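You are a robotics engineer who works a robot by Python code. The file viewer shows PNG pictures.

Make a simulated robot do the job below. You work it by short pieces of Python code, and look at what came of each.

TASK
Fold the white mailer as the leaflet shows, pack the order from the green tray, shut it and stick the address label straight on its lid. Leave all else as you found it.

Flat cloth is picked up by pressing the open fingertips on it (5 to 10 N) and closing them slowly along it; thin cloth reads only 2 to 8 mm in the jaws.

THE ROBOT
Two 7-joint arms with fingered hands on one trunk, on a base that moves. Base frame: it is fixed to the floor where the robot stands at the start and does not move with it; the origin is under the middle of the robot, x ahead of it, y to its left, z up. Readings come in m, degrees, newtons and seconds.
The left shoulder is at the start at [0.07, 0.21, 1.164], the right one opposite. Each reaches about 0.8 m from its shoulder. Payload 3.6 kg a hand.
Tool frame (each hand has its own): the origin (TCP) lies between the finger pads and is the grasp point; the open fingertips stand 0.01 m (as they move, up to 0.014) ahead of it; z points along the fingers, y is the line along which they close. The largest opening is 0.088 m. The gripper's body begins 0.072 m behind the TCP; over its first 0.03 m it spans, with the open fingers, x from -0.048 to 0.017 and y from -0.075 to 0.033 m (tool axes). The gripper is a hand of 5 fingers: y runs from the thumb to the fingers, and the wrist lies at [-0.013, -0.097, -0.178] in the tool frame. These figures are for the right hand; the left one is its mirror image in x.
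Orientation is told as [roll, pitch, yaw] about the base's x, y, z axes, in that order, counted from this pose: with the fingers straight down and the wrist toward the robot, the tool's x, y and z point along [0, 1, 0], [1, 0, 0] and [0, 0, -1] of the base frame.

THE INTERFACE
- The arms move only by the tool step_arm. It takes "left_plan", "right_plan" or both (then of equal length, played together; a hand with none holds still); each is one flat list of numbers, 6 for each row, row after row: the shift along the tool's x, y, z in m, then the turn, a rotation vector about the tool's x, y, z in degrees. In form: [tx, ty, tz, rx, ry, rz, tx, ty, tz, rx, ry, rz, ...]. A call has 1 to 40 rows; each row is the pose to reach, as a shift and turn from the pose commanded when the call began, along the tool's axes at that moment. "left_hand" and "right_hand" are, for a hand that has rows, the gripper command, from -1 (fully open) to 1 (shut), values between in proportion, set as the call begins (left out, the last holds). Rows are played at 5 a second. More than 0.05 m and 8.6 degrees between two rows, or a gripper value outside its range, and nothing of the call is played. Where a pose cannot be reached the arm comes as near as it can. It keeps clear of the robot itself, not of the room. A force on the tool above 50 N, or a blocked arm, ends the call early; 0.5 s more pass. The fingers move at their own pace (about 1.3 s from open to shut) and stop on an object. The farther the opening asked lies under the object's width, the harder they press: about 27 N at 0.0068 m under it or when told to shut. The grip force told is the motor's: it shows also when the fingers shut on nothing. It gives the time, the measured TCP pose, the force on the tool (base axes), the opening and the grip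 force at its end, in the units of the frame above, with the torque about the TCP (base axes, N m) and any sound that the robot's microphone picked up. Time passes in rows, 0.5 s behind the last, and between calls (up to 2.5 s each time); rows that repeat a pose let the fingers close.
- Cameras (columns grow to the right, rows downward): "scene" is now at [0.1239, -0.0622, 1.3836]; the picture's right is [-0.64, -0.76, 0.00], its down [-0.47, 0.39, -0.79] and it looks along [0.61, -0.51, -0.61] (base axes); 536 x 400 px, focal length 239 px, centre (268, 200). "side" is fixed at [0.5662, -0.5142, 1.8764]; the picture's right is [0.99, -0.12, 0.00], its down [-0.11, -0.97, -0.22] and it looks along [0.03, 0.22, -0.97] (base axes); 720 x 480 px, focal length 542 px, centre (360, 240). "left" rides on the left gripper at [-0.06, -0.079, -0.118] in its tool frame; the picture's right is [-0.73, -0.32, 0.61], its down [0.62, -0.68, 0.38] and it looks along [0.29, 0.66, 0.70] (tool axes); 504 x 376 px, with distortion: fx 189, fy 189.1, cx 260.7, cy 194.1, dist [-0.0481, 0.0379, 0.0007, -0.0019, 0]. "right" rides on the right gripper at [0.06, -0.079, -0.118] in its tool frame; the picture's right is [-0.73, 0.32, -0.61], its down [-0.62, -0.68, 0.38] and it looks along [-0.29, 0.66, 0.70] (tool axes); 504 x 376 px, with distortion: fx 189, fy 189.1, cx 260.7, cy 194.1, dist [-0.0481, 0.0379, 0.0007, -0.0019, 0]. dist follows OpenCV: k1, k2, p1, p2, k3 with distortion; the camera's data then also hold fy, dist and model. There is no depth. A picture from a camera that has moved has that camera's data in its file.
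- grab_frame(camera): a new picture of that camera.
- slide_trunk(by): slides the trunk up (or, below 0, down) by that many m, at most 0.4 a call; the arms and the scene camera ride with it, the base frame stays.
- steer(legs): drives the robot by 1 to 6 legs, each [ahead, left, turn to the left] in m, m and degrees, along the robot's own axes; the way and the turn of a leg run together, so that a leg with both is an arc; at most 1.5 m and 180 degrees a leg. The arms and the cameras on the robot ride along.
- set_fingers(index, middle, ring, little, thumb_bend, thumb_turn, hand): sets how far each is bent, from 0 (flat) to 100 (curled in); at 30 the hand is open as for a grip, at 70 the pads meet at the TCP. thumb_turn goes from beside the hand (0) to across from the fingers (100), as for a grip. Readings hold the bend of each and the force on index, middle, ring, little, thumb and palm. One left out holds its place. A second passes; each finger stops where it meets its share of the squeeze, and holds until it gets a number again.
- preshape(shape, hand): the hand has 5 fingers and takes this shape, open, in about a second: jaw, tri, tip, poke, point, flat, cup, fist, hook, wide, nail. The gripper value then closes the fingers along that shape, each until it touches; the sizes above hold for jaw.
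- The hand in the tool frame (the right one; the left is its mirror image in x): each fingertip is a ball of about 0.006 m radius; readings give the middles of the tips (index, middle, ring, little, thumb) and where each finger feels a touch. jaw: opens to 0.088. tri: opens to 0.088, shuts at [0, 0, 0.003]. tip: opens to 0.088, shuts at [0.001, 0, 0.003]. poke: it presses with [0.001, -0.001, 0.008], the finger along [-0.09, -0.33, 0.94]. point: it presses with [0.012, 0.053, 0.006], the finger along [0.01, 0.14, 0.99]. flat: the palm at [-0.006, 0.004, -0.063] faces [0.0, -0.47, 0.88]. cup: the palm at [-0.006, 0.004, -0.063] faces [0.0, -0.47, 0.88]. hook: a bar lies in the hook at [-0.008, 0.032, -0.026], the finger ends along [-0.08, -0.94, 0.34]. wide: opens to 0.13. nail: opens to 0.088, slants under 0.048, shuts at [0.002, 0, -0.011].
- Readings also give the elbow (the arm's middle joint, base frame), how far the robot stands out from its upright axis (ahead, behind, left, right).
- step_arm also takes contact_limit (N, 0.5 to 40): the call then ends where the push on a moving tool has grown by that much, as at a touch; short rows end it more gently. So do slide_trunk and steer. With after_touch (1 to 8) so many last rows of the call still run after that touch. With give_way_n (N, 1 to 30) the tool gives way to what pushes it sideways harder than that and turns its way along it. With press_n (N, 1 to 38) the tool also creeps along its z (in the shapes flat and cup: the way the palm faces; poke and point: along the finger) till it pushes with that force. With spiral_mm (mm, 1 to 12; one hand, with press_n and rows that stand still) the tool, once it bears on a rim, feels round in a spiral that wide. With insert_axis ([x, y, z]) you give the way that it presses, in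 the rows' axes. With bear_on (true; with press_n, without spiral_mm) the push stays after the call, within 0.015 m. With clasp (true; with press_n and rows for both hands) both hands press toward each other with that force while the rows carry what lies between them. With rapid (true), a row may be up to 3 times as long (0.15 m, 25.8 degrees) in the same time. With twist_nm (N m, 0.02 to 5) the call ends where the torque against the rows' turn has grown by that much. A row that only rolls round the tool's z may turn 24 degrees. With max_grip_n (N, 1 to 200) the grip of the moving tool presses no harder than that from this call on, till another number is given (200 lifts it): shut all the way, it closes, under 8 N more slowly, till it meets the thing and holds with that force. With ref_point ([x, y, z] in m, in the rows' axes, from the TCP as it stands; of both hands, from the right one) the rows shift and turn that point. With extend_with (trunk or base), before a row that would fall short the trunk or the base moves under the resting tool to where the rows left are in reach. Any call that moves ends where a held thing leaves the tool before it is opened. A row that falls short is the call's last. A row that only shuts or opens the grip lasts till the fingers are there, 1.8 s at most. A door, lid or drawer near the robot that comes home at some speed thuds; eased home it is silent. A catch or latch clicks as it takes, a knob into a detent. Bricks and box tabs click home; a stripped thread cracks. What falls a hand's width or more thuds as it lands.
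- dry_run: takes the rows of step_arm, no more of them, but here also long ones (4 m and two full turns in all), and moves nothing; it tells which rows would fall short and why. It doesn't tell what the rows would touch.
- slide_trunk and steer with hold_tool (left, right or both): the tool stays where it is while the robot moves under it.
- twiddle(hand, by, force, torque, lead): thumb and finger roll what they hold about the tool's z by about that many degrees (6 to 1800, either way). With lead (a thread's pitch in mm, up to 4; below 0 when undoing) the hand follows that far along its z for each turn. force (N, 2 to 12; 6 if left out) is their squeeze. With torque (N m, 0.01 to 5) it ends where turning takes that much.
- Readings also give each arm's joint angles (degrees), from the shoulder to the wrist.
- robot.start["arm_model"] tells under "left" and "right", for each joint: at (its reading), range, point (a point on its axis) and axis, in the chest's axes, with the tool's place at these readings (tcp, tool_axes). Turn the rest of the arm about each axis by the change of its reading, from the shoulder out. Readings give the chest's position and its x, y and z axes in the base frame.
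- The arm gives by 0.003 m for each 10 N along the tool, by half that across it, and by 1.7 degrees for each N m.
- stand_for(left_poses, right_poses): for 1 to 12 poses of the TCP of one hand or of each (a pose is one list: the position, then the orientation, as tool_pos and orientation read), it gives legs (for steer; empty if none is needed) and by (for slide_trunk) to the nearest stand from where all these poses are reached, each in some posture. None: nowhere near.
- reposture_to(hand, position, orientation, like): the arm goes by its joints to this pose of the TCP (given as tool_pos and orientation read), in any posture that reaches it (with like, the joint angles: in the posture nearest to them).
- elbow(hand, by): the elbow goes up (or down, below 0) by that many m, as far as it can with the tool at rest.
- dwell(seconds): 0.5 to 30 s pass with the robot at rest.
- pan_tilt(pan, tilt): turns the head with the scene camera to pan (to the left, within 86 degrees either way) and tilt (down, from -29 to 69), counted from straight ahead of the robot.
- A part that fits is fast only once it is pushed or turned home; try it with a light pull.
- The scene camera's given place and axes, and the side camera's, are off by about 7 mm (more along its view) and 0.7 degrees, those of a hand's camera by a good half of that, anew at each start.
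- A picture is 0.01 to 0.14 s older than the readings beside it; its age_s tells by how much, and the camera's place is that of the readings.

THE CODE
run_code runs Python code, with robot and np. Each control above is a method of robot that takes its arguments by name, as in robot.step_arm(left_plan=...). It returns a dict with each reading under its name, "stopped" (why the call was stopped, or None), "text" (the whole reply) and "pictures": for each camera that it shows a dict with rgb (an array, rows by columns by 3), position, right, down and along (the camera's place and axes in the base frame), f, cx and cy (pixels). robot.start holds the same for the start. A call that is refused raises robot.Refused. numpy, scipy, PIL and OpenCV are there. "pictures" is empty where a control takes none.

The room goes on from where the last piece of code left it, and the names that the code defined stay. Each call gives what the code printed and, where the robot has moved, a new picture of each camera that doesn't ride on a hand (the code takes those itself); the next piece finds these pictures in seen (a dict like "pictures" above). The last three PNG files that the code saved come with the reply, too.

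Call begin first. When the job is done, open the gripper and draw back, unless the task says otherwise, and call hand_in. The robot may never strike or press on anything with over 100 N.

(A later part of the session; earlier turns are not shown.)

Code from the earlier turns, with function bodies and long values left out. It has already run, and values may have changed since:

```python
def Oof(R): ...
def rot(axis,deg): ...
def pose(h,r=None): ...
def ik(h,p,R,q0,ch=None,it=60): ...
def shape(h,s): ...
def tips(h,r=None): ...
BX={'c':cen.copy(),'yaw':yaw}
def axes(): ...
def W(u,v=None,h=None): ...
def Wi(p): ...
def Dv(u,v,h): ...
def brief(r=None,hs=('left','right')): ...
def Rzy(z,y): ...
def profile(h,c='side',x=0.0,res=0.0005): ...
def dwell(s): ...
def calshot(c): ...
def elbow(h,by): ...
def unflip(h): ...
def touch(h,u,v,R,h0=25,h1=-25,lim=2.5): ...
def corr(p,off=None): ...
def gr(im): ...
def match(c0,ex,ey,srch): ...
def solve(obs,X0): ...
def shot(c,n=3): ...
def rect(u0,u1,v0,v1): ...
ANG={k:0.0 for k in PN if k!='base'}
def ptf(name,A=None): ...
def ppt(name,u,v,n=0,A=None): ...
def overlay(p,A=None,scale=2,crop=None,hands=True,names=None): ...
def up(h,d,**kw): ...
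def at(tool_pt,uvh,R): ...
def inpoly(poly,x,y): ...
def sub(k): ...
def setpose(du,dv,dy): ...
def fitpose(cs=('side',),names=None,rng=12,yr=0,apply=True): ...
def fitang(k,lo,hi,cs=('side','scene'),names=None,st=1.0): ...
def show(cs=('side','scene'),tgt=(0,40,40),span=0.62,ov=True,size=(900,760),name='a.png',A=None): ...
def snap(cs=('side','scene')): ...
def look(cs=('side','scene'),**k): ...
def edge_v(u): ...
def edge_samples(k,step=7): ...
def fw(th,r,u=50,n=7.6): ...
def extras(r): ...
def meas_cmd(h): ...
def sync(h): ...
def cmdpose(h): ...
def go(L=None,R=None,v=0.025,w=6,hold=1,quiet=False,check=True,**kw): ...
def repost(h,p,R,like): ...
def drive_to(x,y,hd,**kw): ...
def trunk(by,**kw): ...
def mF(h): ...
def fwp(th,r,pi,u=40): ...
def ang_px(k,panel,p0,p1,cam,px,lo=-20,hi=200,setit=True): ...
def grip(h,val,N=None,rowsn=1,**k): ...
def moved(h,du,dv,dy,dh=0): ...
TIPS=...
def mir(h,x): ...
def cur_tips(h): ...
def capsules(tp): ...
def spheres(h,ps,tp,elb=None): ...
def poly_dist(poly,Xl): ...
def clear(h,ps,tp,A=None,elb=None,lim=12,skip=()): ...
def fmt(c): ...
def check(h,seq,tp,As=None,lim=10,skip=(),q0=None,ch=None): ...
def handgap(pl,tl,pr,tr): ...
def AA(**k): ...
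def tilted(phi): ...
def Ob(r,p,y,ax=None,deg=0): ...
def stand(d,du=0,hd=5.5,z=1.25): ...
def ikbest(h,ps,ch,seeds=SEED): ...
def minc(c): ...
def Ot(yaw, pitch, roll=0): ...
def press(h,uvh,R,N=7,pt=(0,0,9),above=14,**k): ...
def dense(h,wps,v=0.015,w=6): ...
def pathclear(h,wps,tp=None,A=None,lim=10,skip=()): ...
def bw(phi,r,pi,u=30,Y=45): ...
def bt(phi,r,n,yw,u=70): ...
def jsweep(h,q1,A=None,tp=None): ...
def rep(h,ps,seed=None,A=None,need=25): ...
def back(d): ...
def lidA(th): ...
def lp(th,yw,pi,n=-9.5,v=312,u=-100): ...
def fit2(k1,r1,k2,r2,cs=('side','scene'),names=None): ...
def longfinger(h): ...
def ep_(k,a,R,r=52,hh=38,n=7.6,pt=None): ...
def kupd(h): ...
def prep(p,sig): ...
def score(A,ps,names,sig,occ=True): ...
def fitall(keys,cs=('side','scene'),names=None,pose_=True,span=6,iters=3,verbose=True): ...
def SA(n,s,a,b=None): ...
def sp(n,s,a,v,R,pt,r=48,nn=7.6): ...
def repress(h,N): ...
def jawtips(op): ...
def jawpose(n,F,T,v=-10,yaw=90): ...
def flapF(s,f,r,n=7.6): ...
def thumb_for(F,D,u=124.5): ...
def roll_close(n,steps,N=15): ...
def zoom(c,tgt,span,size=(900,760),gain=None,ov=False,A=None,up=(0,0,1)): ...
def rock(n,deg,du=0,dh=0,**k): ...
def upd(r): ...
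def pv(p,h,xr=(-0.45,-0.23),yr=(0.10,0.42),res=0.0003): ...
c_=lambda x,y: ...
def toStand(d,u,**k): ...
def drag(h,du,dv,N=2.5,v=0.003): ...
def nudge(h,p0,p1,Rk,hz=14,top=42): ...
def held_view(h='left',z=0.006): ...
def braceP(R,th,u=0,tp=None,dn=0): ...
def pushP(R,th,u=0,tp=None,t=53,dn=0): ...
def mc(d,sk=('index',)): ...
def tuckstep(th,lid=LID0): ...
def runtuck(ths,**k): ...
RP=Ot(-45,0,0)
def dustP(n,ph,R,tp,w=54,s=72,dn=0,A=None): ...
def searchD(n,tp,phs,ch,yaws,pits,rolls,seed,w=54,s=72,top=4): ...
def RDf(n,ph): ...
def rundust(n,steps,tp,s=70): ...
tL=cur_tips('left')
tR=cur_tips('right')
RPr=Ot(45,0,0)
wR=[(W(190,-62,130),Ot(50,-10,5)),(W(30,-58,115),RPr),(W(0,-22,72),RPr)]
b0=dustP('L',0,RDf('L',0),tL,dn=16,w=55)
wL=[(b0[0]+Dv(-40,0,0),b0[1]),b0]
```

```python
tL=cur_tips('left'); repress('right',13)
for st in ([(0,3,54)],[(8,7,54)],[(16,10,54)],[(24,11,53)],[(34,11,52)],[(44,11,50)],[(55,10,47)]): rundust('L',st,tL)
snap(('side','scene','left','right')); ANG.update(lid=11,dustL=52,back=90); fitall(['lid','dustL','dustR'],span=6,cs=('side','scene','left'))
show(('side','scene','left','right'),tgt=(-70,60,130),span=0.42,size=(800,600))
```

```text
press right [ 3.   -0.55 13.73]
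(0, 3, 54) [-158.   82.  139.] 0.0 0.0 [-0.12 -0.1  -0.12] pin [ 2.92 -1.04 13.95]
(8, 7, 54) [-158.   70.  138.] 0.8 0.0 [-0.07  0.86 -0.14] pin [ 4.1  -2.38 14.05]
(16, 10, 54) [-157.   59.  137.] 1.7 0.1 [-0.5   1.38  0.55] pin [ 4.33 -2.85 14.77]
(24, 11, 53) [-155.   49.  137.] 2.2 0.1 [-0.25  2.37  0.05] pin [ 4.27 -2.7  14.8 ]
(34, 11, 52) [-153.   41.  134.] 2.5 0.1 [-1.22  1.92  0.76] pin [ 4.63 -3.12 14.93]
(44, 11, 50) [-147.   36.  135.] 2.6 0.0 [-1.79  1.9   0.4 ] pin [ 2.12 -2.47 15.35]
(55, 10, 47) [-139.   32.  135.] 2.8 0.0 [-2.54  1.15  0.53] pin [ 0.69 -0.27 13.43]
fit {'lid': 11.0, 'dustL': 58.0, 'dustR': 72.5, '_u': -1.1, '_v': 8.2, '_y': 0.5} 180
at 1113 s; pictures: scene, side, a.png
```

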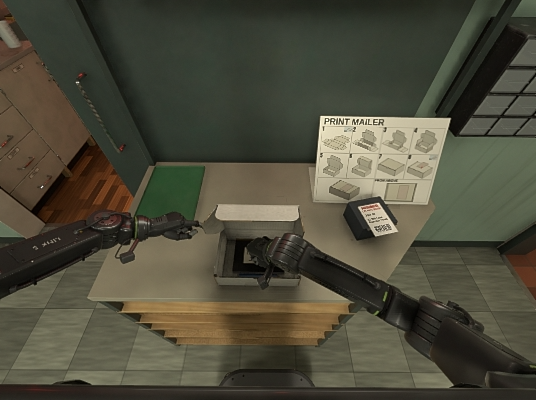

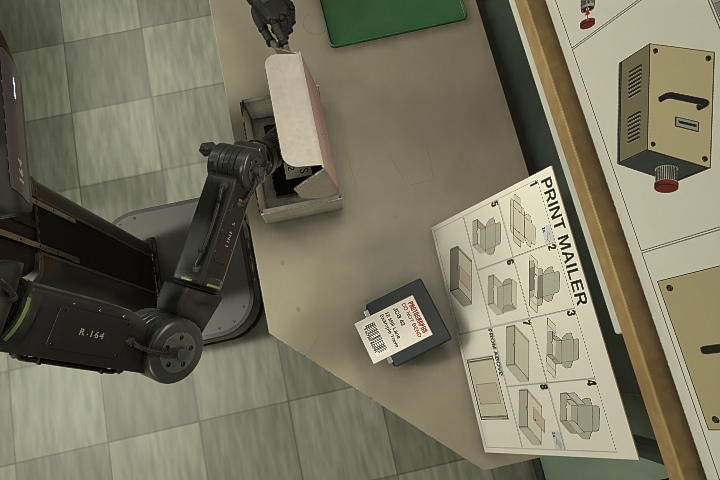

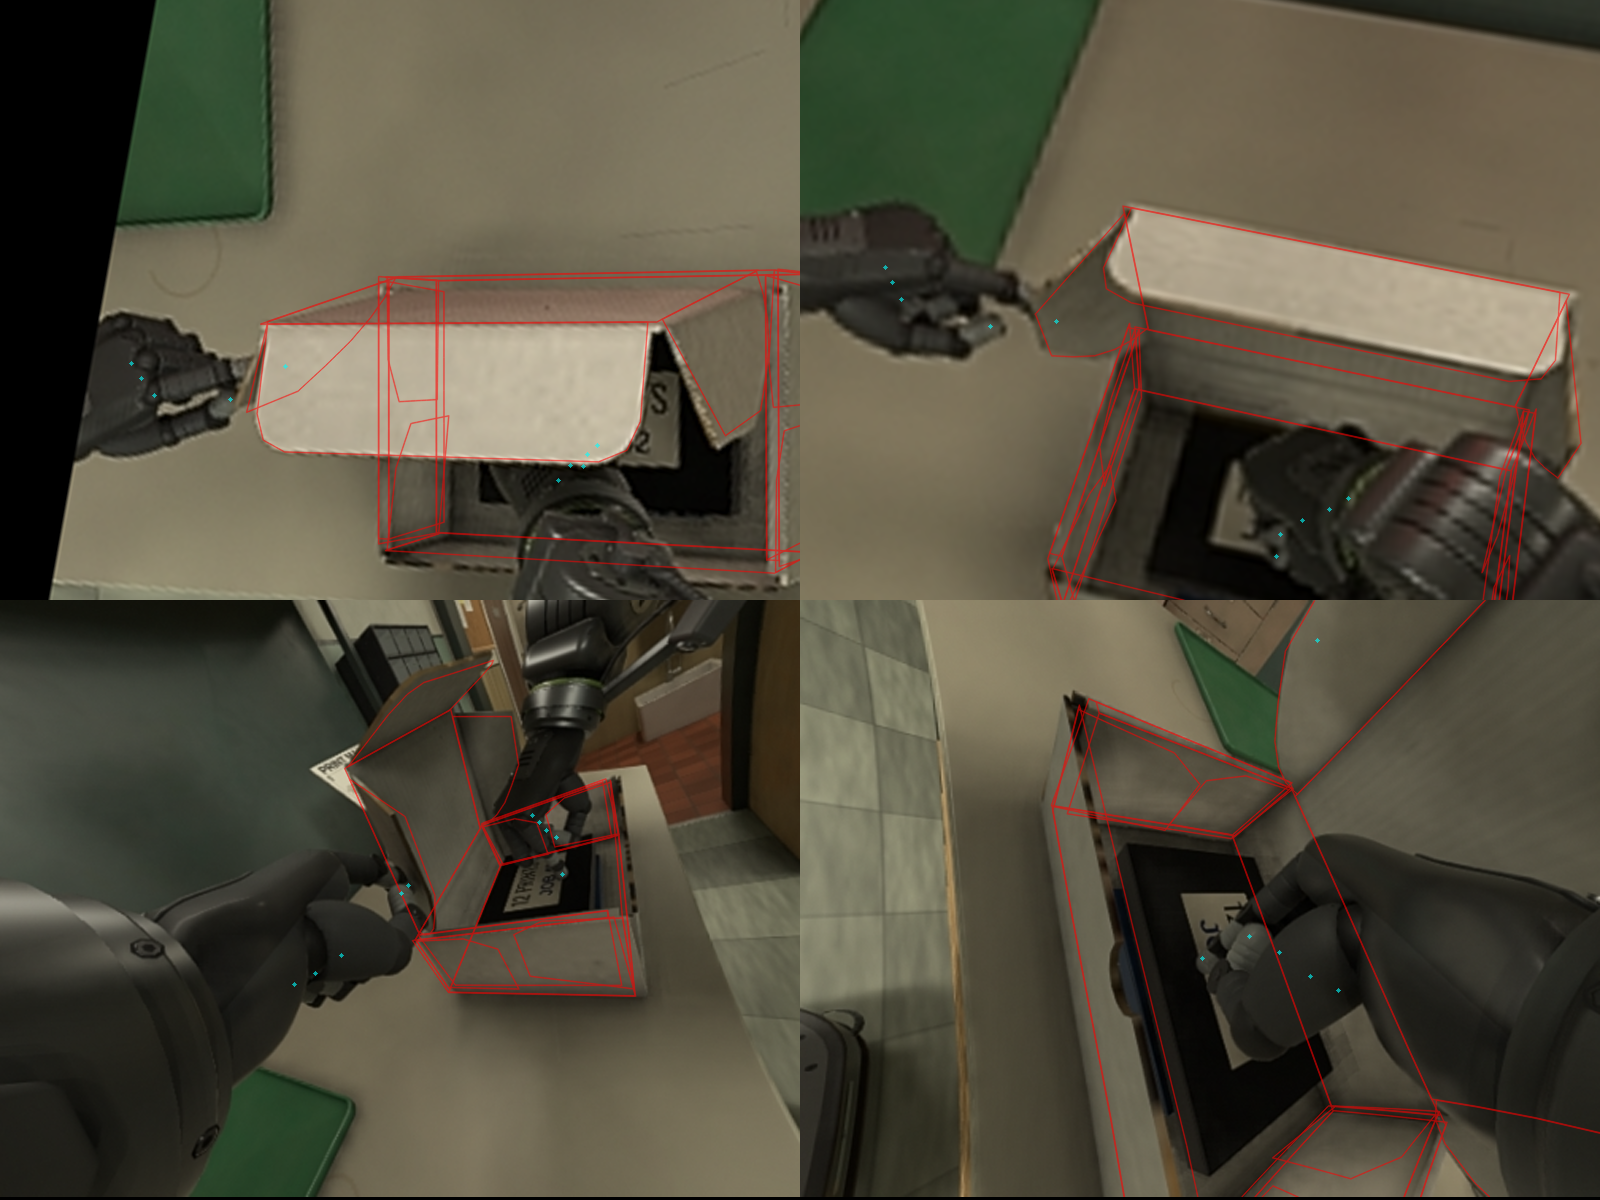

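```python
setpose(0,0,-0.5); setpose(1.1,-7.2,0); ANG.update(back=89.5,dustR=76)
for st in ([(65,8,46)],[(75,7,45)],[(86,6,45)],[(96,5,45)],[(106,4,45)],[(114,3,45)]): rundust('L',st,tL)
snap(('side','scene','left','right')); ANG.update(lid=4,dustL=113); fitall(['lid','dustL','dustR'],span=5,cs=('side','scene','left','right'),pose_=False)
show(('side','scene','left','right'),tgt=(-70,60,130),span=0.42,size=(800,600))
```

```text
(65, 8, 46) [-133.   29.  133.] 2.6 0.0 [-2.43  0.42  0.09] pin [ 0.41 -0.17 14.07]
(75, 7, 45) [-126.   27.  134.] 2.5 0.0 [-2.14  1.08  0.63] pin [ 0.09 -0.57 13.94]
(86, 6, 45) [-115.   23.  134.] 2.1 0.1 [-1.9   0.63  0.05] pin [ 0.28 -0.55 14.02]
(96, 5, 45) [-109.   23.  135.] 1.9 0.1 [-2.1   0.69  0.01] pin [ 0.1  -0.68 14.17]
(106, 4, 45) [-100.   26.  137.] 1.9 0.0 [-2.21  0.24 -0.09] pin [-0.24  0.19 13.82]
(114, 3, 45) [-94.  27. 139.] 1.7 0.0 [-2.23 -0.26  0.63] pin [ 0.06 -0.51 13.79]
fit {'lid': 4.0, 'dustL': 118.6, 'dustR': 75.4} 221
at 1121 s; pictures: scene, side, a.png
```

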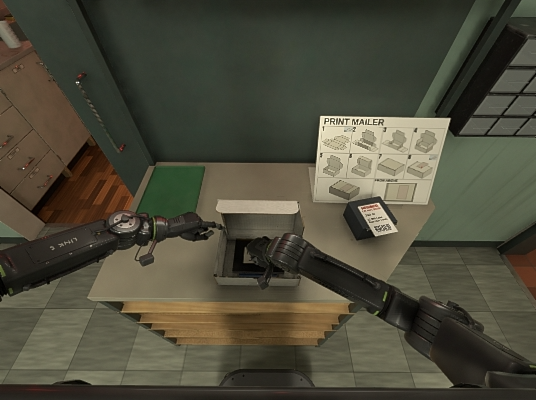

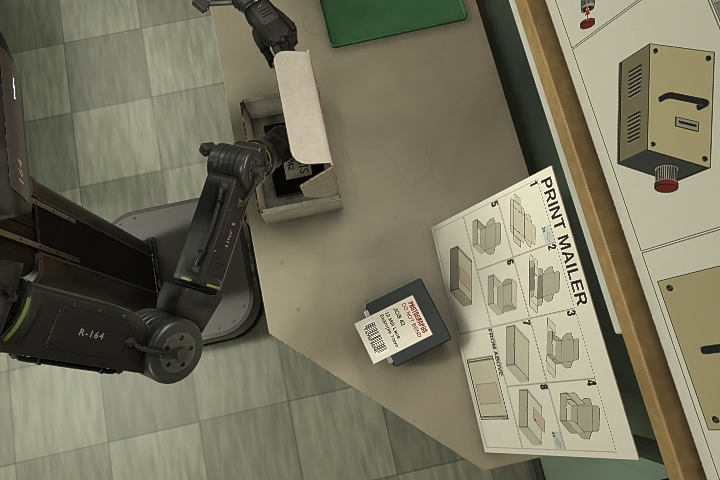

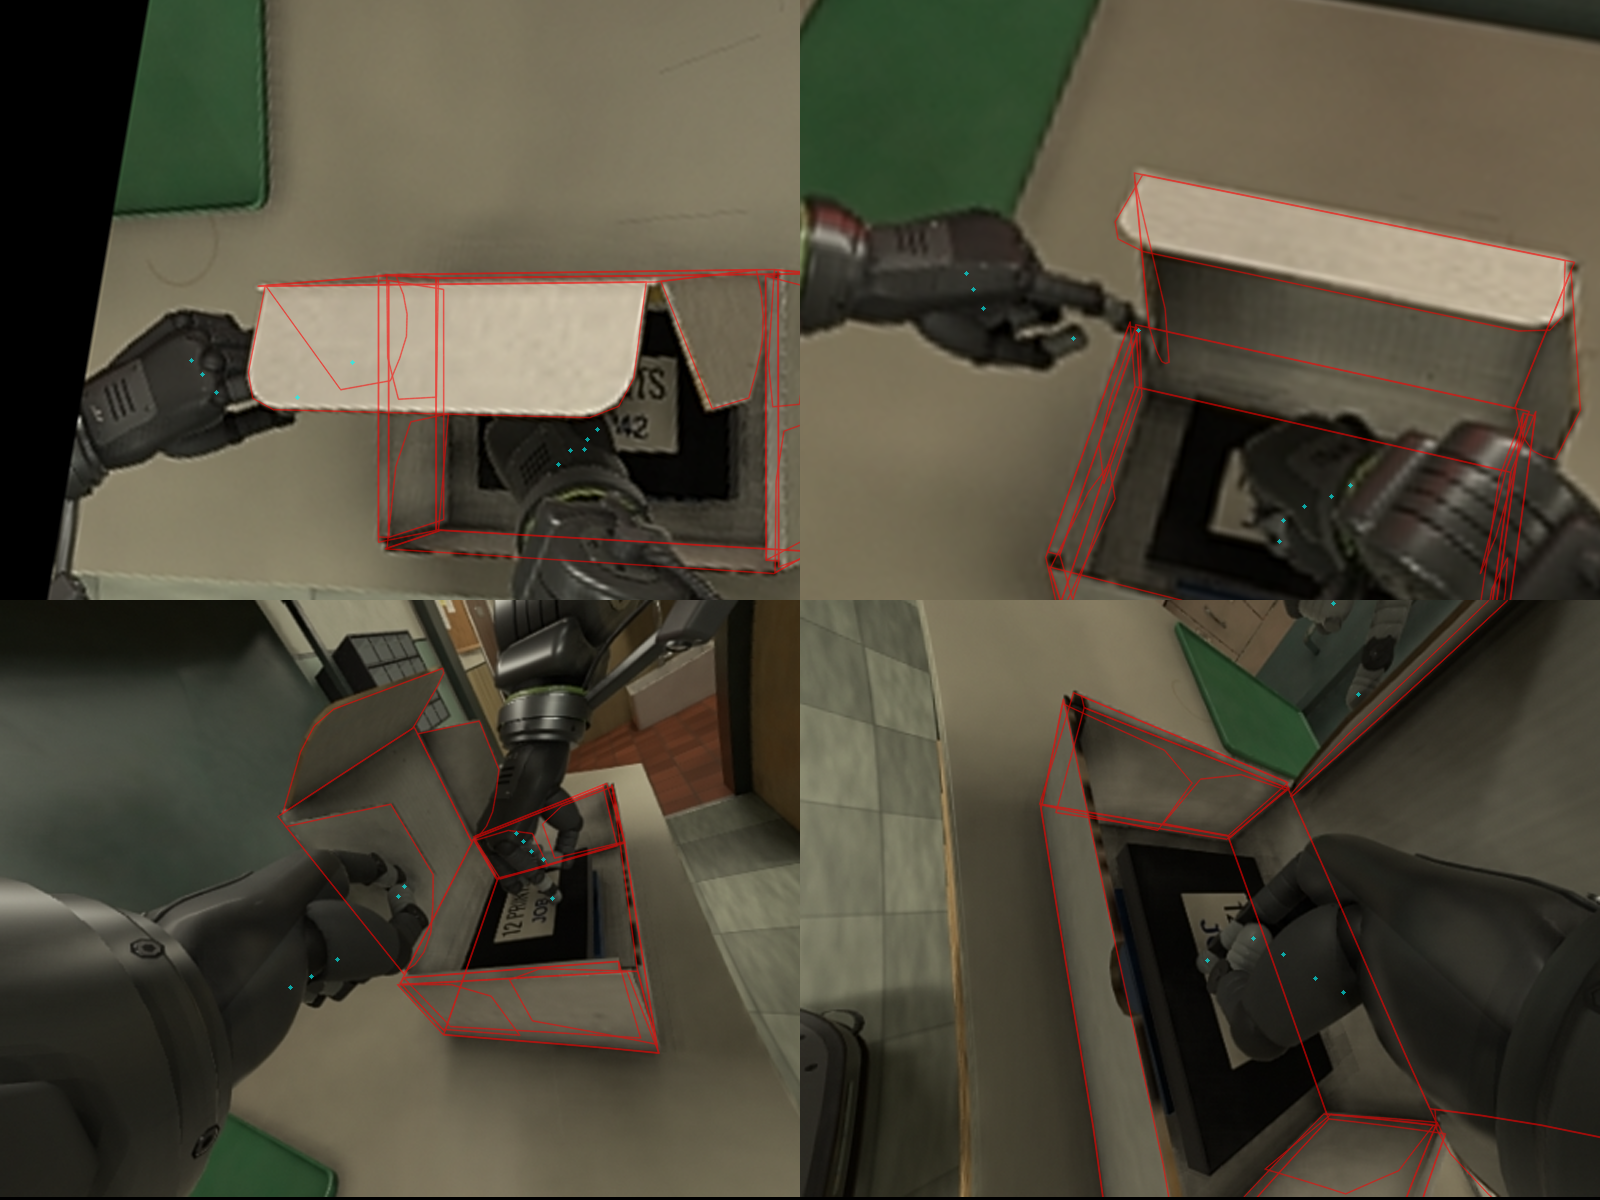

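```python
rundust('L',[(120,3,45)],tL)
rundust('L',[(108,3,45),(95,3,45),(82,3,45),(70,3,48),(60,3,50)],tL)
go(L=moved('left',-30,0,0,0),v=0.01,hold=3,quiet=True)
snap(('side','scene','left','right')); ANG.update(lid=3,dustL=82,back=89); fitall(['lid','dustL','dustR'],span=5,cs=('side','scene','left','right'),pose_=False)
show(('side','scene','left','right'),tgt=(0,60,130),span=0.42,size=(800,600))
```

```text
(120, 3, 45) [-88.  29. 137.] 2.3 0.0 [-2.29 -0.5   0.49] pin [ 1.18 -0.3  14.35]
(60, 3, 50) [-135.   33.  137.] 0.0 0.0 [0.09 0.12 0.27] pin [ 0.26 -0.7  14.17]
fit {'lid': 3.0, 'dustL': 85.8, 'dustR': 75.7} 253
at 1128 s; pictures: scene, side, a.png
```

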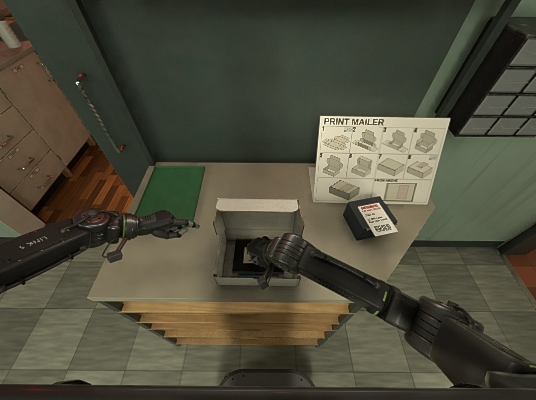

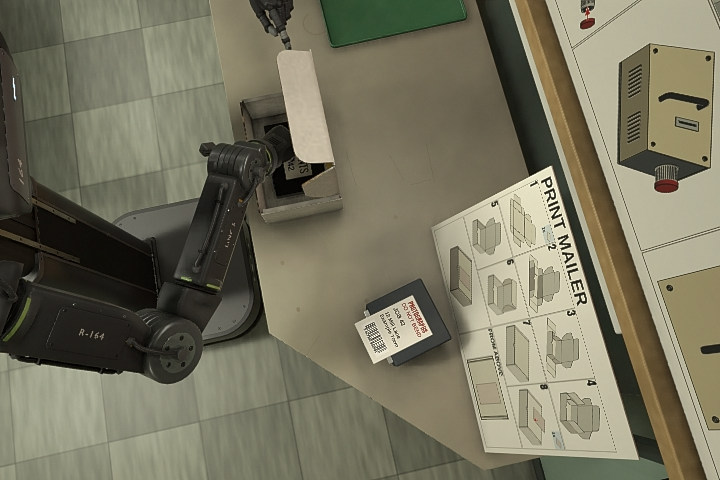

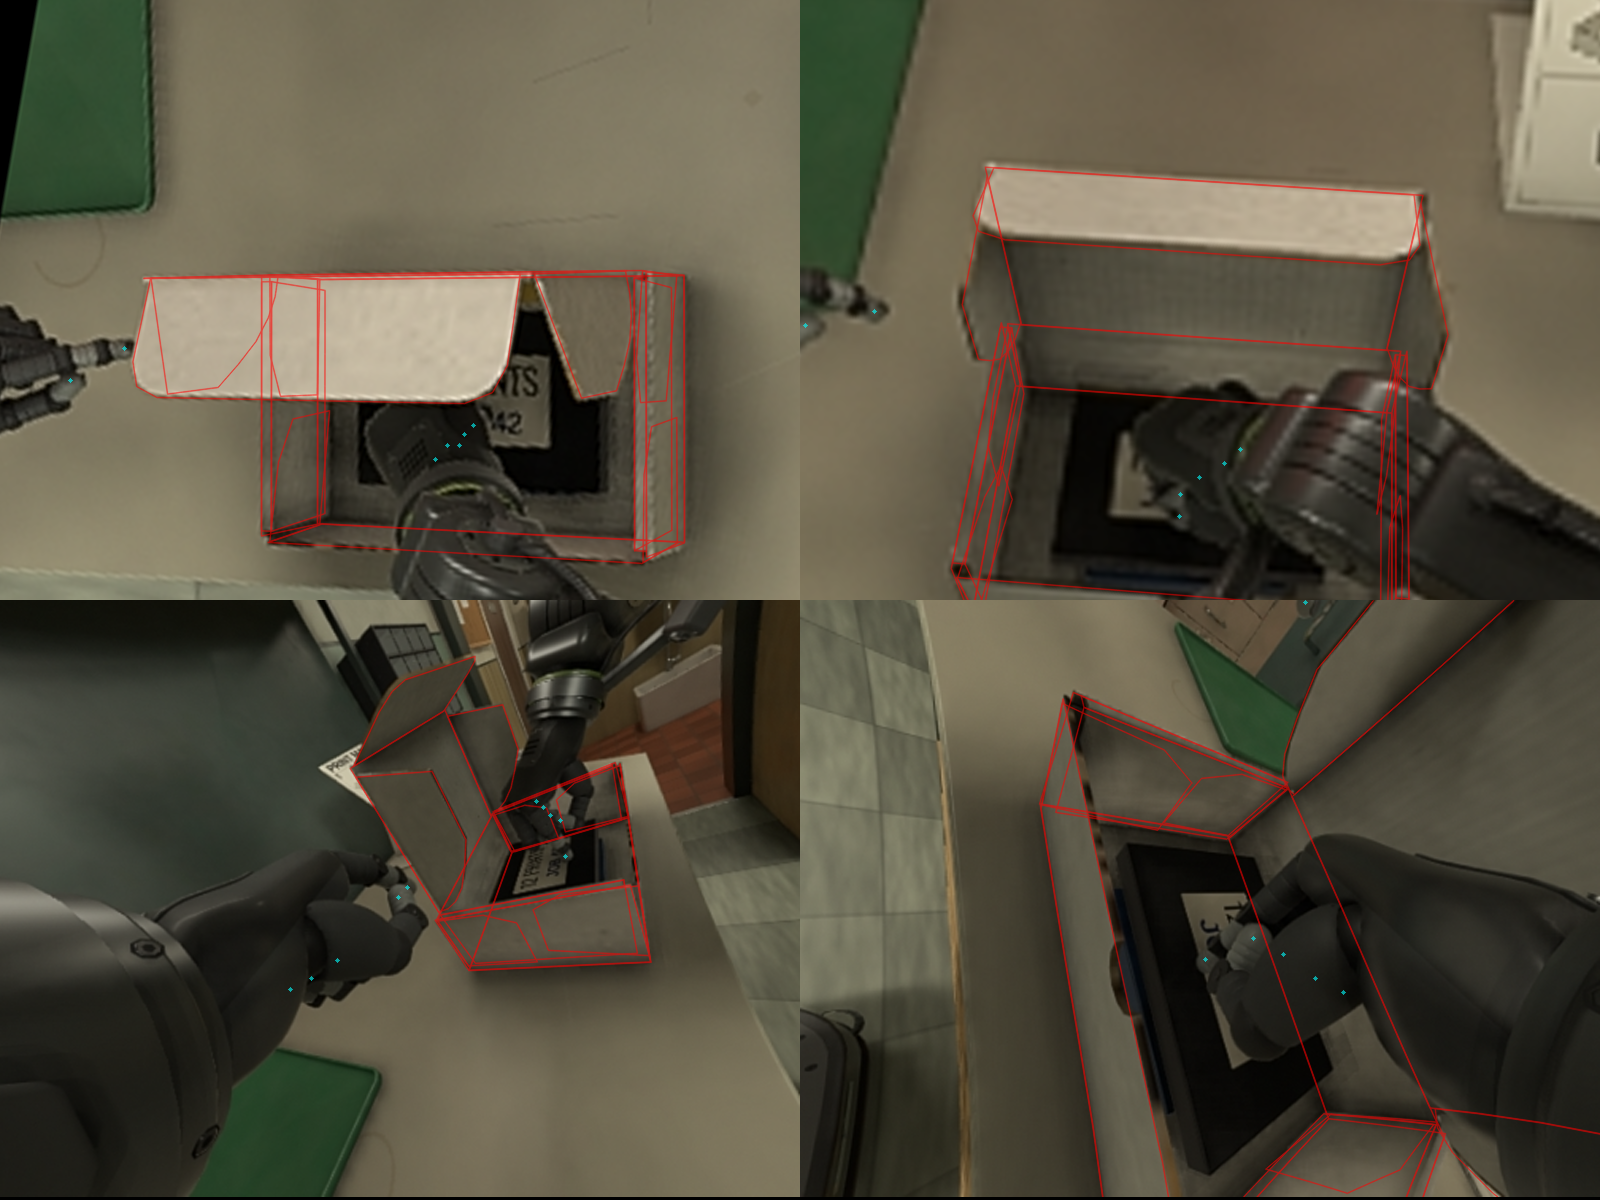

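```python
def cornerP(al,th,t,sf,u=30,yaw=0,D=None,back=90):
    # left hand: fingertips on the lid at sf, thumb on the tuck at t; returns pose and opening
    A=AA(lid=180-back-al,tuck=th,back=back)
    F=ppt('lid',u,143+sf,-7.6,A); T=ppt('tuck',u,288+t,-7.6,A); y=F-T; d=np.linalg.norm(y); y/=d
    z=np.cross([-1,0,0],y)
    if z[2]>0 and al<60: z=-z
    R=Rzy(z,y); op=d-12
    return (W((F+T)/2)-R[:,2]*0.003,R),op,A
for al in (88,70,50,30,21):
    ps,op,A=cornerP(al,101,48,112)
    print(al,round(op),Wi(ps[0]).round(0),(axes().T@ps[1][:,2]).round(2)); check('left',[ps],jawtips(op),A,lim=15,q0=[70,25,-100,100,50,-50,80])
tP=np.array(TIPS['point'])
for yw,pt,rl in ((70,-35,0),(60,-40,0),(70,-45,0),(45,-35,15),(80,-30,0)):
    R=Ot(yw,pt,rl); b=at(tP[0],(114,-42,78),R); print(yw,pt,rl)
    check('right',[b],tP,AA(lid=62,tuck=101,dustR=88),lim=15,q0=[25,48,-50,99,99,-33,-47])
    print([handgap(cornerP(al,101,48,112)[0],jawtips(50),b,tP) for al in (50,21)])
```

```text
88 52 [ 30.  51. 199.] [ 0.   -0.46 -0.89]
  0 l ik 0mm m15 q[95, 13, -113, 86, 87, -66, 73] | thumb-tuck:-1 middle-lid:-0 index-lid:-0 ring-lid:1 little-lid:7
70 52 [ 30.  12. 186.] [-0.   -0.16 -0.99]
  0 l ik 0mm m13 q[96, 16, -117, 109, 57, -68, 104] | thumb-tuck:-1 index-lid:-0 middle-lid:-0 ring-lid:1 little-lid:7
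50 52 [ 30. -24. 157.] [ 0.    0.19 -0.98]
  0 l ik 0mm m0 q[97, 5, -133, 120, 31, -81, 136] | thumb-tuck:-1 index-lid:-0 middle-lid:-0 ring-lid:1 little-lid:7
30 52 [ 30. -48. 118.] [ 0.    0.51 -0.86]
  0 l ik 0mm m21 q[-9, 8, -49, 116, -56, -60, 58] | thumb-tuck:-1 index-lid:-0 middle-lid:-0 ring-lid:1 little-lid:7
21 52 [ 30. -54.  99.] [ 0.    0.64 -0.77]
  0 l ik 0mm m23 q[-8, 13, -55, 108, -71, -58, 77] | thumb-front:-2 thumb-tuck:-1 index-lid:-0 middle-lid:-0 ring-lid:1 little-lid:7
70 -35 0
  0 r ik 0mm m33 q[-3, 36, -23, 91, 112, -48, -94] | index-rimR:-2 index-sideR:-1 index-dustR:-0 index-inR:0 index-efR:2
[(97, 'thumb', 'index'), (76, 'index', 'index')]
60 -40 0
  0 r ik 0mm m37 q[-12, 28, -13, 94, 111, -44, -98] | index-rimR:-2 index-sideR:-1 index-dustR:-0 index-inR:0 index-efR:2
[(97, 'thumb', 'index'), (76, 'index', 'index')]
70 -45 0
  0 r ik 0mm m22 q[-4, 27, -14, 81, 117, -59, -106] | index-rimR:-2 index-sideR:-1 index-dustR:-0 index-inR:0 index-efR:2
[(97, 'thumb', 'index'), (76, 'index', 'index')]
45 -35 15
  0 r ik 0mm m41 q[-17, 34, -19, 103, 107, -24, -74] | index-rimR:-2 index-sideR:-1 index-dustR:-0 index-inR:0 index-efR:2 thumb-sideR:14 thumb-rimR:14
[(97, 'thumb', 'index'), (76, 'index', 'index')]
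80 -30 0
  0 r ik 0mm m28 q[8, 41, -33, 88, 112, -53, -92] | index-rimR:-2 index-sideR:-1 index-dustR:-0 index-inR:0 index-efR:2
[(96, 'thumb', 'index'), (76, 'index', 'index')]
at 1128 s; pictures: none, as the robot has not moved
```

```python
def cornerP(al,th,t,sf,u=30,skew=0,back=90,dn=0,dt=0):
    A=AA(lid=180-back-al,tuck=th,back=back)
    F=ppt('lid',u,143+sf,-7.6-dn,A); T=ppt('tuck',u,288+t,-7.6-dt,A); y=F-T; d0=np.linalg.norm(y); y/=d0
    z=np.cross([-1,0,0],y); d=d0/np.cos(np.radians(skew))
    R=Rzy(z,y); R=rot(R[:,2],skew+1e-9)@R
    op=(d0-5*np.sin(np.radians(skew))*-1)/np.cos(np.radians(skew))-12
    return (W(T)-R@np.array([0,-(op/2+6),2.5])/1000,R),op,A
for d,u,z in ((0.50,0.08,1.344),(0.52,0.06,1.30),(0.48,0.1,1.39),(0.52,0.1,1.344)):
  for sk in (0,20):
    ch=stand(d,u,BX['yaw'],z); q=[80,20,-100,90,80,-60,70]; out=[]
    for al in (88,75,60,45,30,20):
        ps,op,A=cornerP(al,101,48,112,skew=sk); q,ep,er,mg,_=ik('left',ps[0],ps[1],q,ch); out.append((round(mg),round(q[3]),round(q[5]),round(q[4])))
    print(d,u,z,sk,round(op),out)
ps,op,A=cornerP(30,101,48,112,skew=20); print(Oof(ps[1])); check('left',[ps],jawtips(op),A,lim=15)
```

```text
0.5 0.08 1.344 0 52 [(15, 75, -66, 88), (17, 96, -64, 65), (11, 111, -70, 37), (0, 117, -81, 15), (0, 112, -81, 7), (21, 106, -60, -62)]
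0.5 0.08 1.344 20 58 [(19, 74, -62, 90), (23, 95, -58, 66), (19, 111, -62, 35), (11, 118, -70, 4), (16, 115, -65, -30), (26, 108, -55, -53)]
0.52 0.06 1.3 0 52 [(13, 68, -68, 96), (17, 91, -64, 73), (13, 108, -68, 47), (1, 117, -80, 23), (0, 114, -81, 19), (0, 108, -81, 4)]
0.52 0.06 1.3 20 58 [(16, 67, -65, 97), (22, 90, -59, 74), (20, 108, -61, 44), (10, 117, -71, 14), (10, 118, -71, -22), (22, 112, -59, -45)]
0.48 0.1 1.39 0 52 [(17, 80, -64, 79), (17, 99, -64, 55), (9, 112, -72, 27), (0, 116, -81, 7), (17, 109, -64, -47), (28, 100, -53, -72)]
0.48 0.1 1.39 20 58 [(22, 78, -59, 83), (24, 97, -57, 58), (20, 111, -61, 26), (15, 116, -66, -6), (22, 111, -59, -39), (29, 102, -52, -63)]
0.52 0.1 1.344 0 52 [(15, 70, -66, 89), (18, 92, -63, 65), (13, 109, -68, 37), (1, 116, -80, 6), (15, 113, -66, -37), (28, 105, -53, -61)]
0.52 0.1 1.344 20 58 [(18, 68, -63, 92), (24, 91, -57, 68), (22, 108, -59, 37), (16, 116, -65, 5), (19, 114, -62, -27), (26, 107, -55, -50)]
[ 11.5549 -28.8257 -17.5186]
  0 l ik 0mm m16 q[9, 23, -66, 118, -40, -65, 54] | thumb-tuck:-1 index-lid:-1 middle-lid:4 ring-lid:9
at 1128 s; pictures: none, as the robot has not moved
```

```python
up('right',5,v=0.005,quiet=True)
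wR=[(W(10,-45,105),Ot(45,0,0)),(W(170,-70,130),Ot(55,-20,5))]
if pathclear('right',wR,lim=25,skip=('index',))>5: go(R=wR,L=[moved('left',-20,-60,0,20)],v=0.02)
trunk(0.045)
toStand(0.74,0.09)
shape('left','jaw'); shape('right','point'); dwell(1); sync('left'); sync('right')
SK=20
ps,op,A=cornerP(88,67,52,112,u=20,skew=SK); print(op)
pre=(ps[0]+Dv(-20,-240-60,90),ps[1])
rep('left',pre,seed=[90,20,-110,95,75,-60,70])
```

```text
path right thumb-front:16
 L uvh[-231.5  -43.4  135.1] o[-13.1 -23.6 -54. ] F[ 0.1  0.3 -1. ] w80.6 g0.1 ff[0.0, 0.1, 0.0, 0.0, 0.1, 0.0] q[29, 77, -65, 101, -26, 34, 88]
 R uvh[168.5 -69.6 131.4] o[  5.3 -20.1  53.2] F[ 0.   0.  -0.3] w0.1 g0.1 ff[0.0, 0.0, 0.0, 0.0, 0.0, 0.1] q[21, 69, -61, 124, 58, -15, -3]
chest [0.0356, -0.1847, 1.3809]
None [-0.2517, -0.2649, 6.1] [  88. -740.    0.]
74.91192271593826
 q [  98.   22. -113.   74.  120.  -73.   28.] 1.8847742552721156e-05 7.655923552530481
 sweep dev 165 mm 
None
 L uvh[  14.  -246.5  301.8] o[-20.1  43.4 -28. ] F[ 0.4  0.1 -0.3] w86.6 g0.0 ff[0.1, 0.0, 0.0, 0.1, 0.1, 0.0] q[98, 24, -112, 76, 119, -73, 29]
at 1144 s; pictures: scene, side
```

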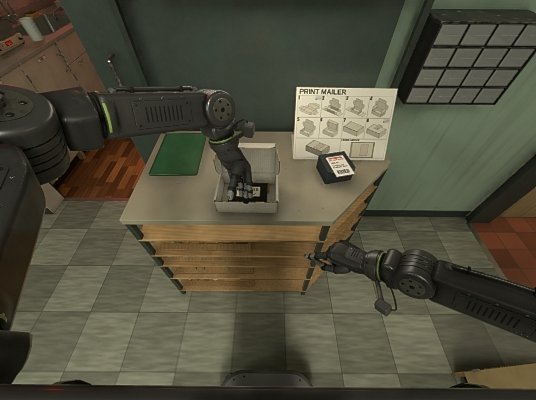

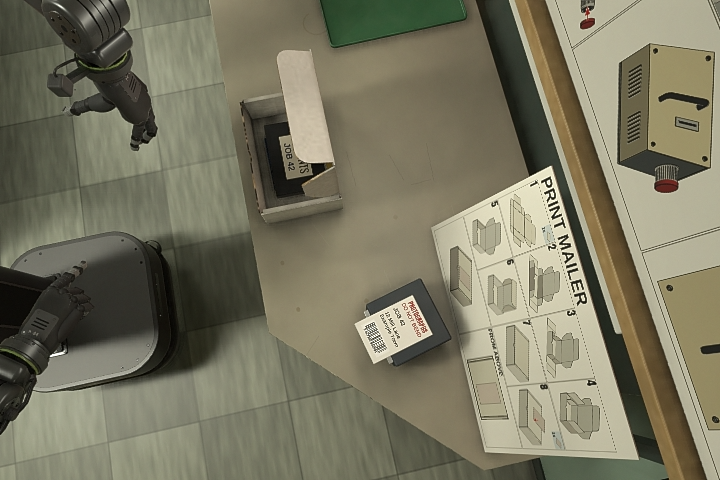

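```python
snap(('side','scene')); fitall(['back','lid','tuck','dustL','dustR','front'],span=3)
p,R=pose('left'); print(fmt(clear('left',(p+Dv(0,240,0),R),cur_tips('left'),lim=40)))
toStand(0.50,0.09)
tR=cur_tips('right'); RPin=Ot(62,-35,0)
wR=[at(tR[0],(135,-50,115),RPin),at(tR[0],(114,-42,95),RPin)]
pathclear('right',wR,lim=20); check('right',wR,tR)
go(R=wR,v=0.02,hold=3)
snap(('side','scene','right','left')); show(('side','scene','left','right'),tgt=(40,20,110),span=0.42,size=(800,600)); print(Wi(tips('right'))[0])
```

```text
fit {'back': 89.0, 'lid': 3.0, 'tuck': 66.0, 'dustL': 86.7, 'dustR': 70.5, 'front': 86.6, '_u': -1.3, '_v': 0.0, '_y': -0.5} 251
middle-tuck:20 ring-tuck:20 index-tuck:23 little-tuck:34
None [-0.0175, -0.244, 6.0] [  94. -504.    0.]
 path right index-rimR:15 index-sideR:15 index-inR:16 index-efR:19
  0 r ik 0mm m45 q[47, 49, -102, 89, 44, 23, 8] | 
  1 r ik 0mm m51 q[42, 43, -96, 83, 37, 22, 13] | 
 R uvh[155.2 -49.7  66.6] o[  0.3 -34.7  61.8] F[0.3 0.7 0. ] w0.1 g0.1 ff[0.0, 0.0, 0.1, 0.0, 0.1, 0.0] q[53, 41, -113, 84, 60, 28, -1]
[112.6482 -39.3569  93.5809]
at 1149 s; pictures: scene, side, a.png
```

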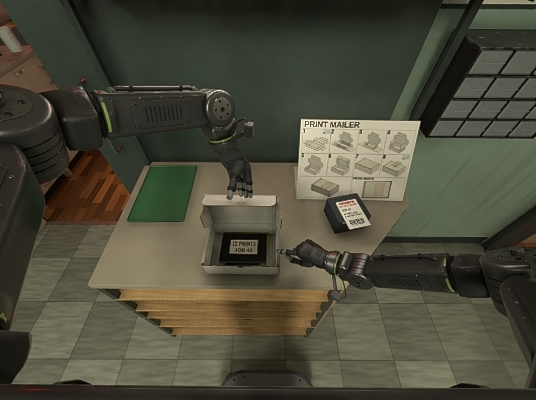

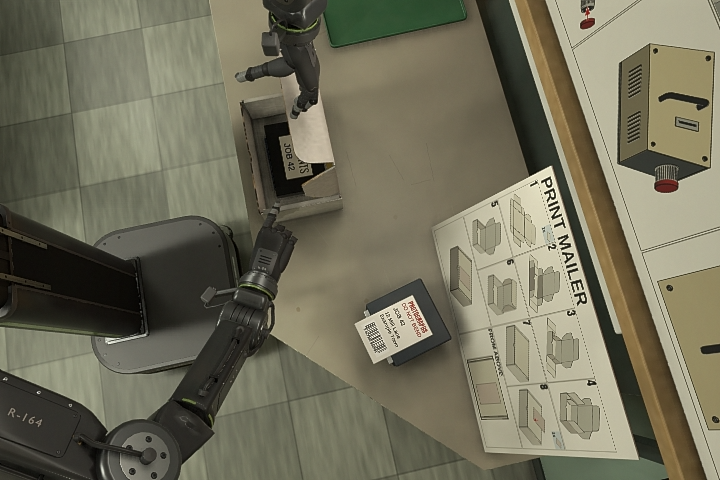

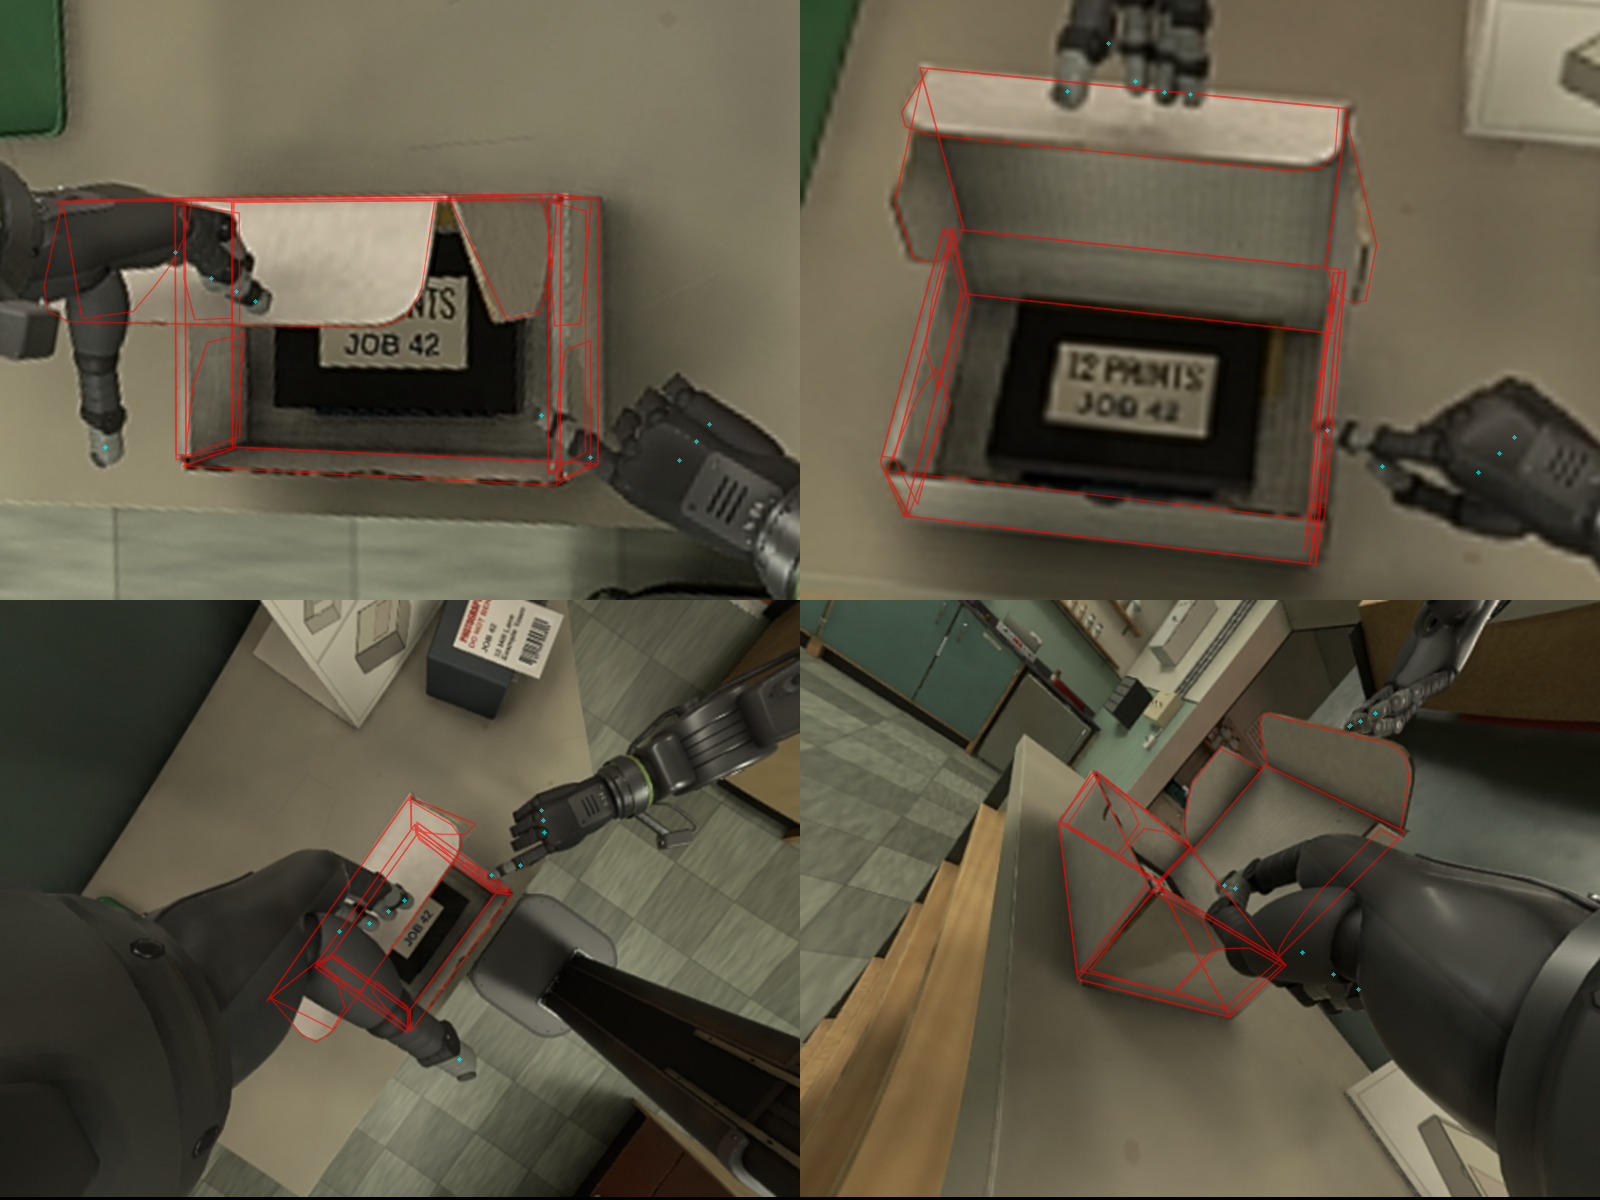

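```python
setpose(1.3,0,0.3); ANG.update(dustR=76,dustL=85)
press('right',(113,-42,72),RPin,N=13,pt=tR[0]+np.array(RPin.T@np.array([0,0,-6.0])),above=12)
print(Wi(tips('right'))[0])
psA,opA,A=cornerP(88,66,54,112,u=20,skew=SK,back=89,dn=6,dt=5); print(opA)
zz=psA[1][:,2]
wL=[(psA[0]-zz*0.055,psA[1]),psA]
pathclear('left',wL,tp=jawtips(opA),lim=15); check('left',wL,jawtips(opA))
```

```text
STOPPED (8 rows): stopped in row 7 (right hand): the force on the tool changed by as much as was asked; the commanded pose now l
 R uvh[154.6 -51.4  42.8] o[  0.  -36.2  61.7] F[ 0.6 -0.2 12.3] w0.0 g0.0 ff[11.5, 0.0, 0.0, 0.1, 0.0, 0.0] q[50, 38, -113, 76, 57, 33, 1]
  press [ 0.34  0.08 11.66]
[109.7426 -41.4391  75.7459]
83.56692233673107
 path left thumb-tuck:4 index-lid:5 middle-lid:8 ring-lid:14
  0 l ik 15mm m0 q[86, -7, -140, 15, 153, -81, -2] | 
  1 l ik 0mm m3 q[81, 3, -107, 32, 117, -78, 9] | thumb-tuck:4 index-lid:5 middle-lid:8
at 1157 s; pictures: scene, side
```

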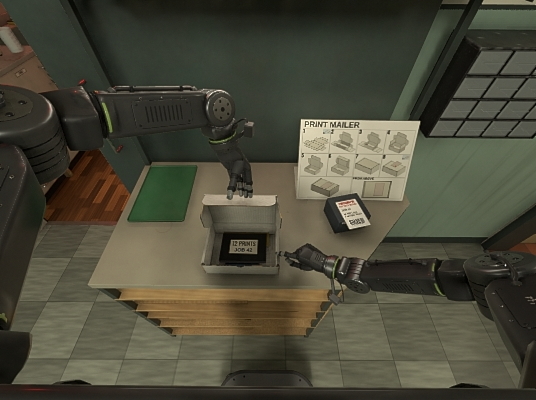

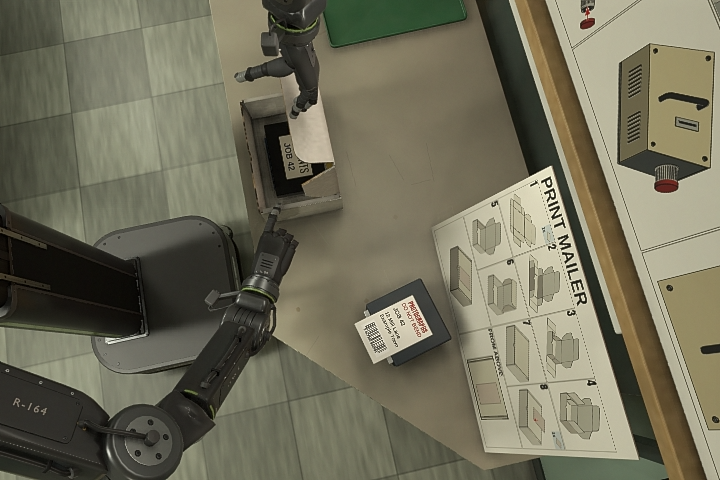

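```python
up('right',8,v=0.005,quiet=True)
press('right',(117,-42,72),RPin,N=13,pt=tR[0]+np.array(RPin.T@np.array([0,0,-6.0])),above=6)
print(Wi(tips('right'))[0])
psA,opA,A=cornerP(87,92,48,114,u=20,skew=SK,back=89,dn=7); print(opA,Oof(psA[1]))
wL=[(psA[0]+Dv(0,-20,85),psA[1]),(psA[0]+Dv(0,0,65),psA[1]),(psA[0]+Dv(0,0,27),psA[1])]
pathclear('left',wL,tp=jawtips(opA),lim=15); check('left',wL+[psA],jawtips(opA))
```

```text
STOPPED (6 rows): stopped in row 6 (right hand): the force on the tool changed by as much as was asked; the commanded pose now l
  OFF right [0.0056 0.9147]
 R uvh[160.7 -52.3  41.9] o[  0.4 -36.2  61. ] F[ 3.3  0.4 10.4] w0.1 g0.1 ff[11.9, 0.1, 0.0, 0.1, 0.0, 0.0] q[50, 39, -113, 76, 56, 33, 2]
  press [ 3.87  0.39 10.81]
[118.4381 -41.1527  74.9675]
67.37689896643327 [-10.0689  25.6571 -16.9881]
 path left thumb-tuck:0 index-lid:5 index-tuck:6 middle-lid:10 middle-tuck:11
  0 l ik 0mm m18 q[94, 25, -106, 82, 96, -63, 38] | 
  1 l ik 0mm m18 q[90, 22, -104, 75, 95, -63, 34] | 
  2 l ik 0mm m20 q[84, 21, -102, 72, 91, -61, 33] | thumb-tuck:0 index-lid:5 index-tuck:6 middle-lid:10
  3 l ik 0mm m21 q[80, 20, -100, 70, 88, -60, 32] | thumb-tuck:-8 index-lid:4 middle-lid:9
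at 1165 s; pictures: scene, side
```

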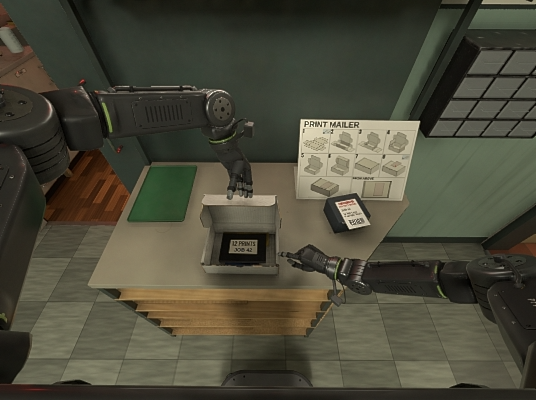

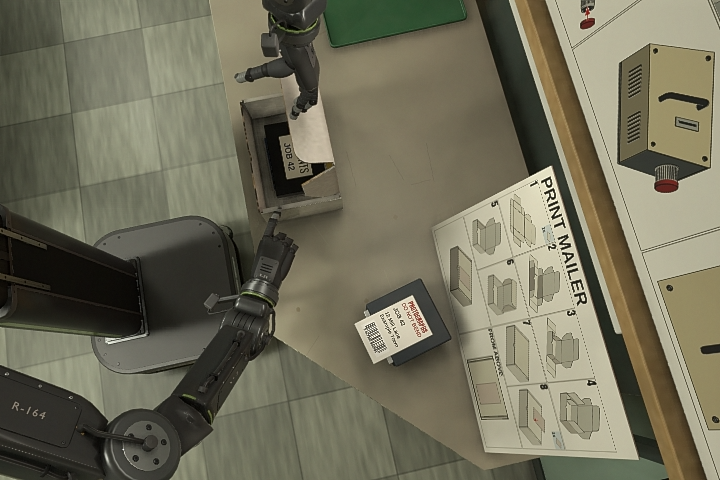

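```python
up('right',10,v=0.005,quiet=True,hold=3); dwell(0.5)
t=np.mean([Wi(tips('right'))[0] for _ in [dwell(0.5)]],axis=0); print(t)
go(R=moved('right',114-t[0],0,0),v=0.003,hold=3,quiet=True); print(Wi(tips('right'))[0])
for i in range(8):
    up('right',-2,v=0.002,quiet=True,hold=3,check=False); F=mF('right'); print(Wi(tips('right'))[0].round(1),F)
    if F[2]>12: break
```

```text
[118.4608 -42.4758  72.4001]
[111.4461 -41.3853  79.1656]
[111.2 -42.3  79.1] [0.19 0.2  2.2 ]
[111.3 -40.3  77.6] [0.49 1.02 4.  ]
[111.2 -42.   76.5] [0.44 0.3  6.29]
[112.1 -42.1  76.4] [1.04 0.28 9.06]
  OFF right [0.006  1.2523]
[110.8 -42.5  76.7] [ 0.59 -0.72 12.  ]
  OFF right [0.0079 1.5677]
[111.1 -42.6  76.9] [ 0.5  -0.68 14.38]
at 1175 s; pictures: scene, side
```

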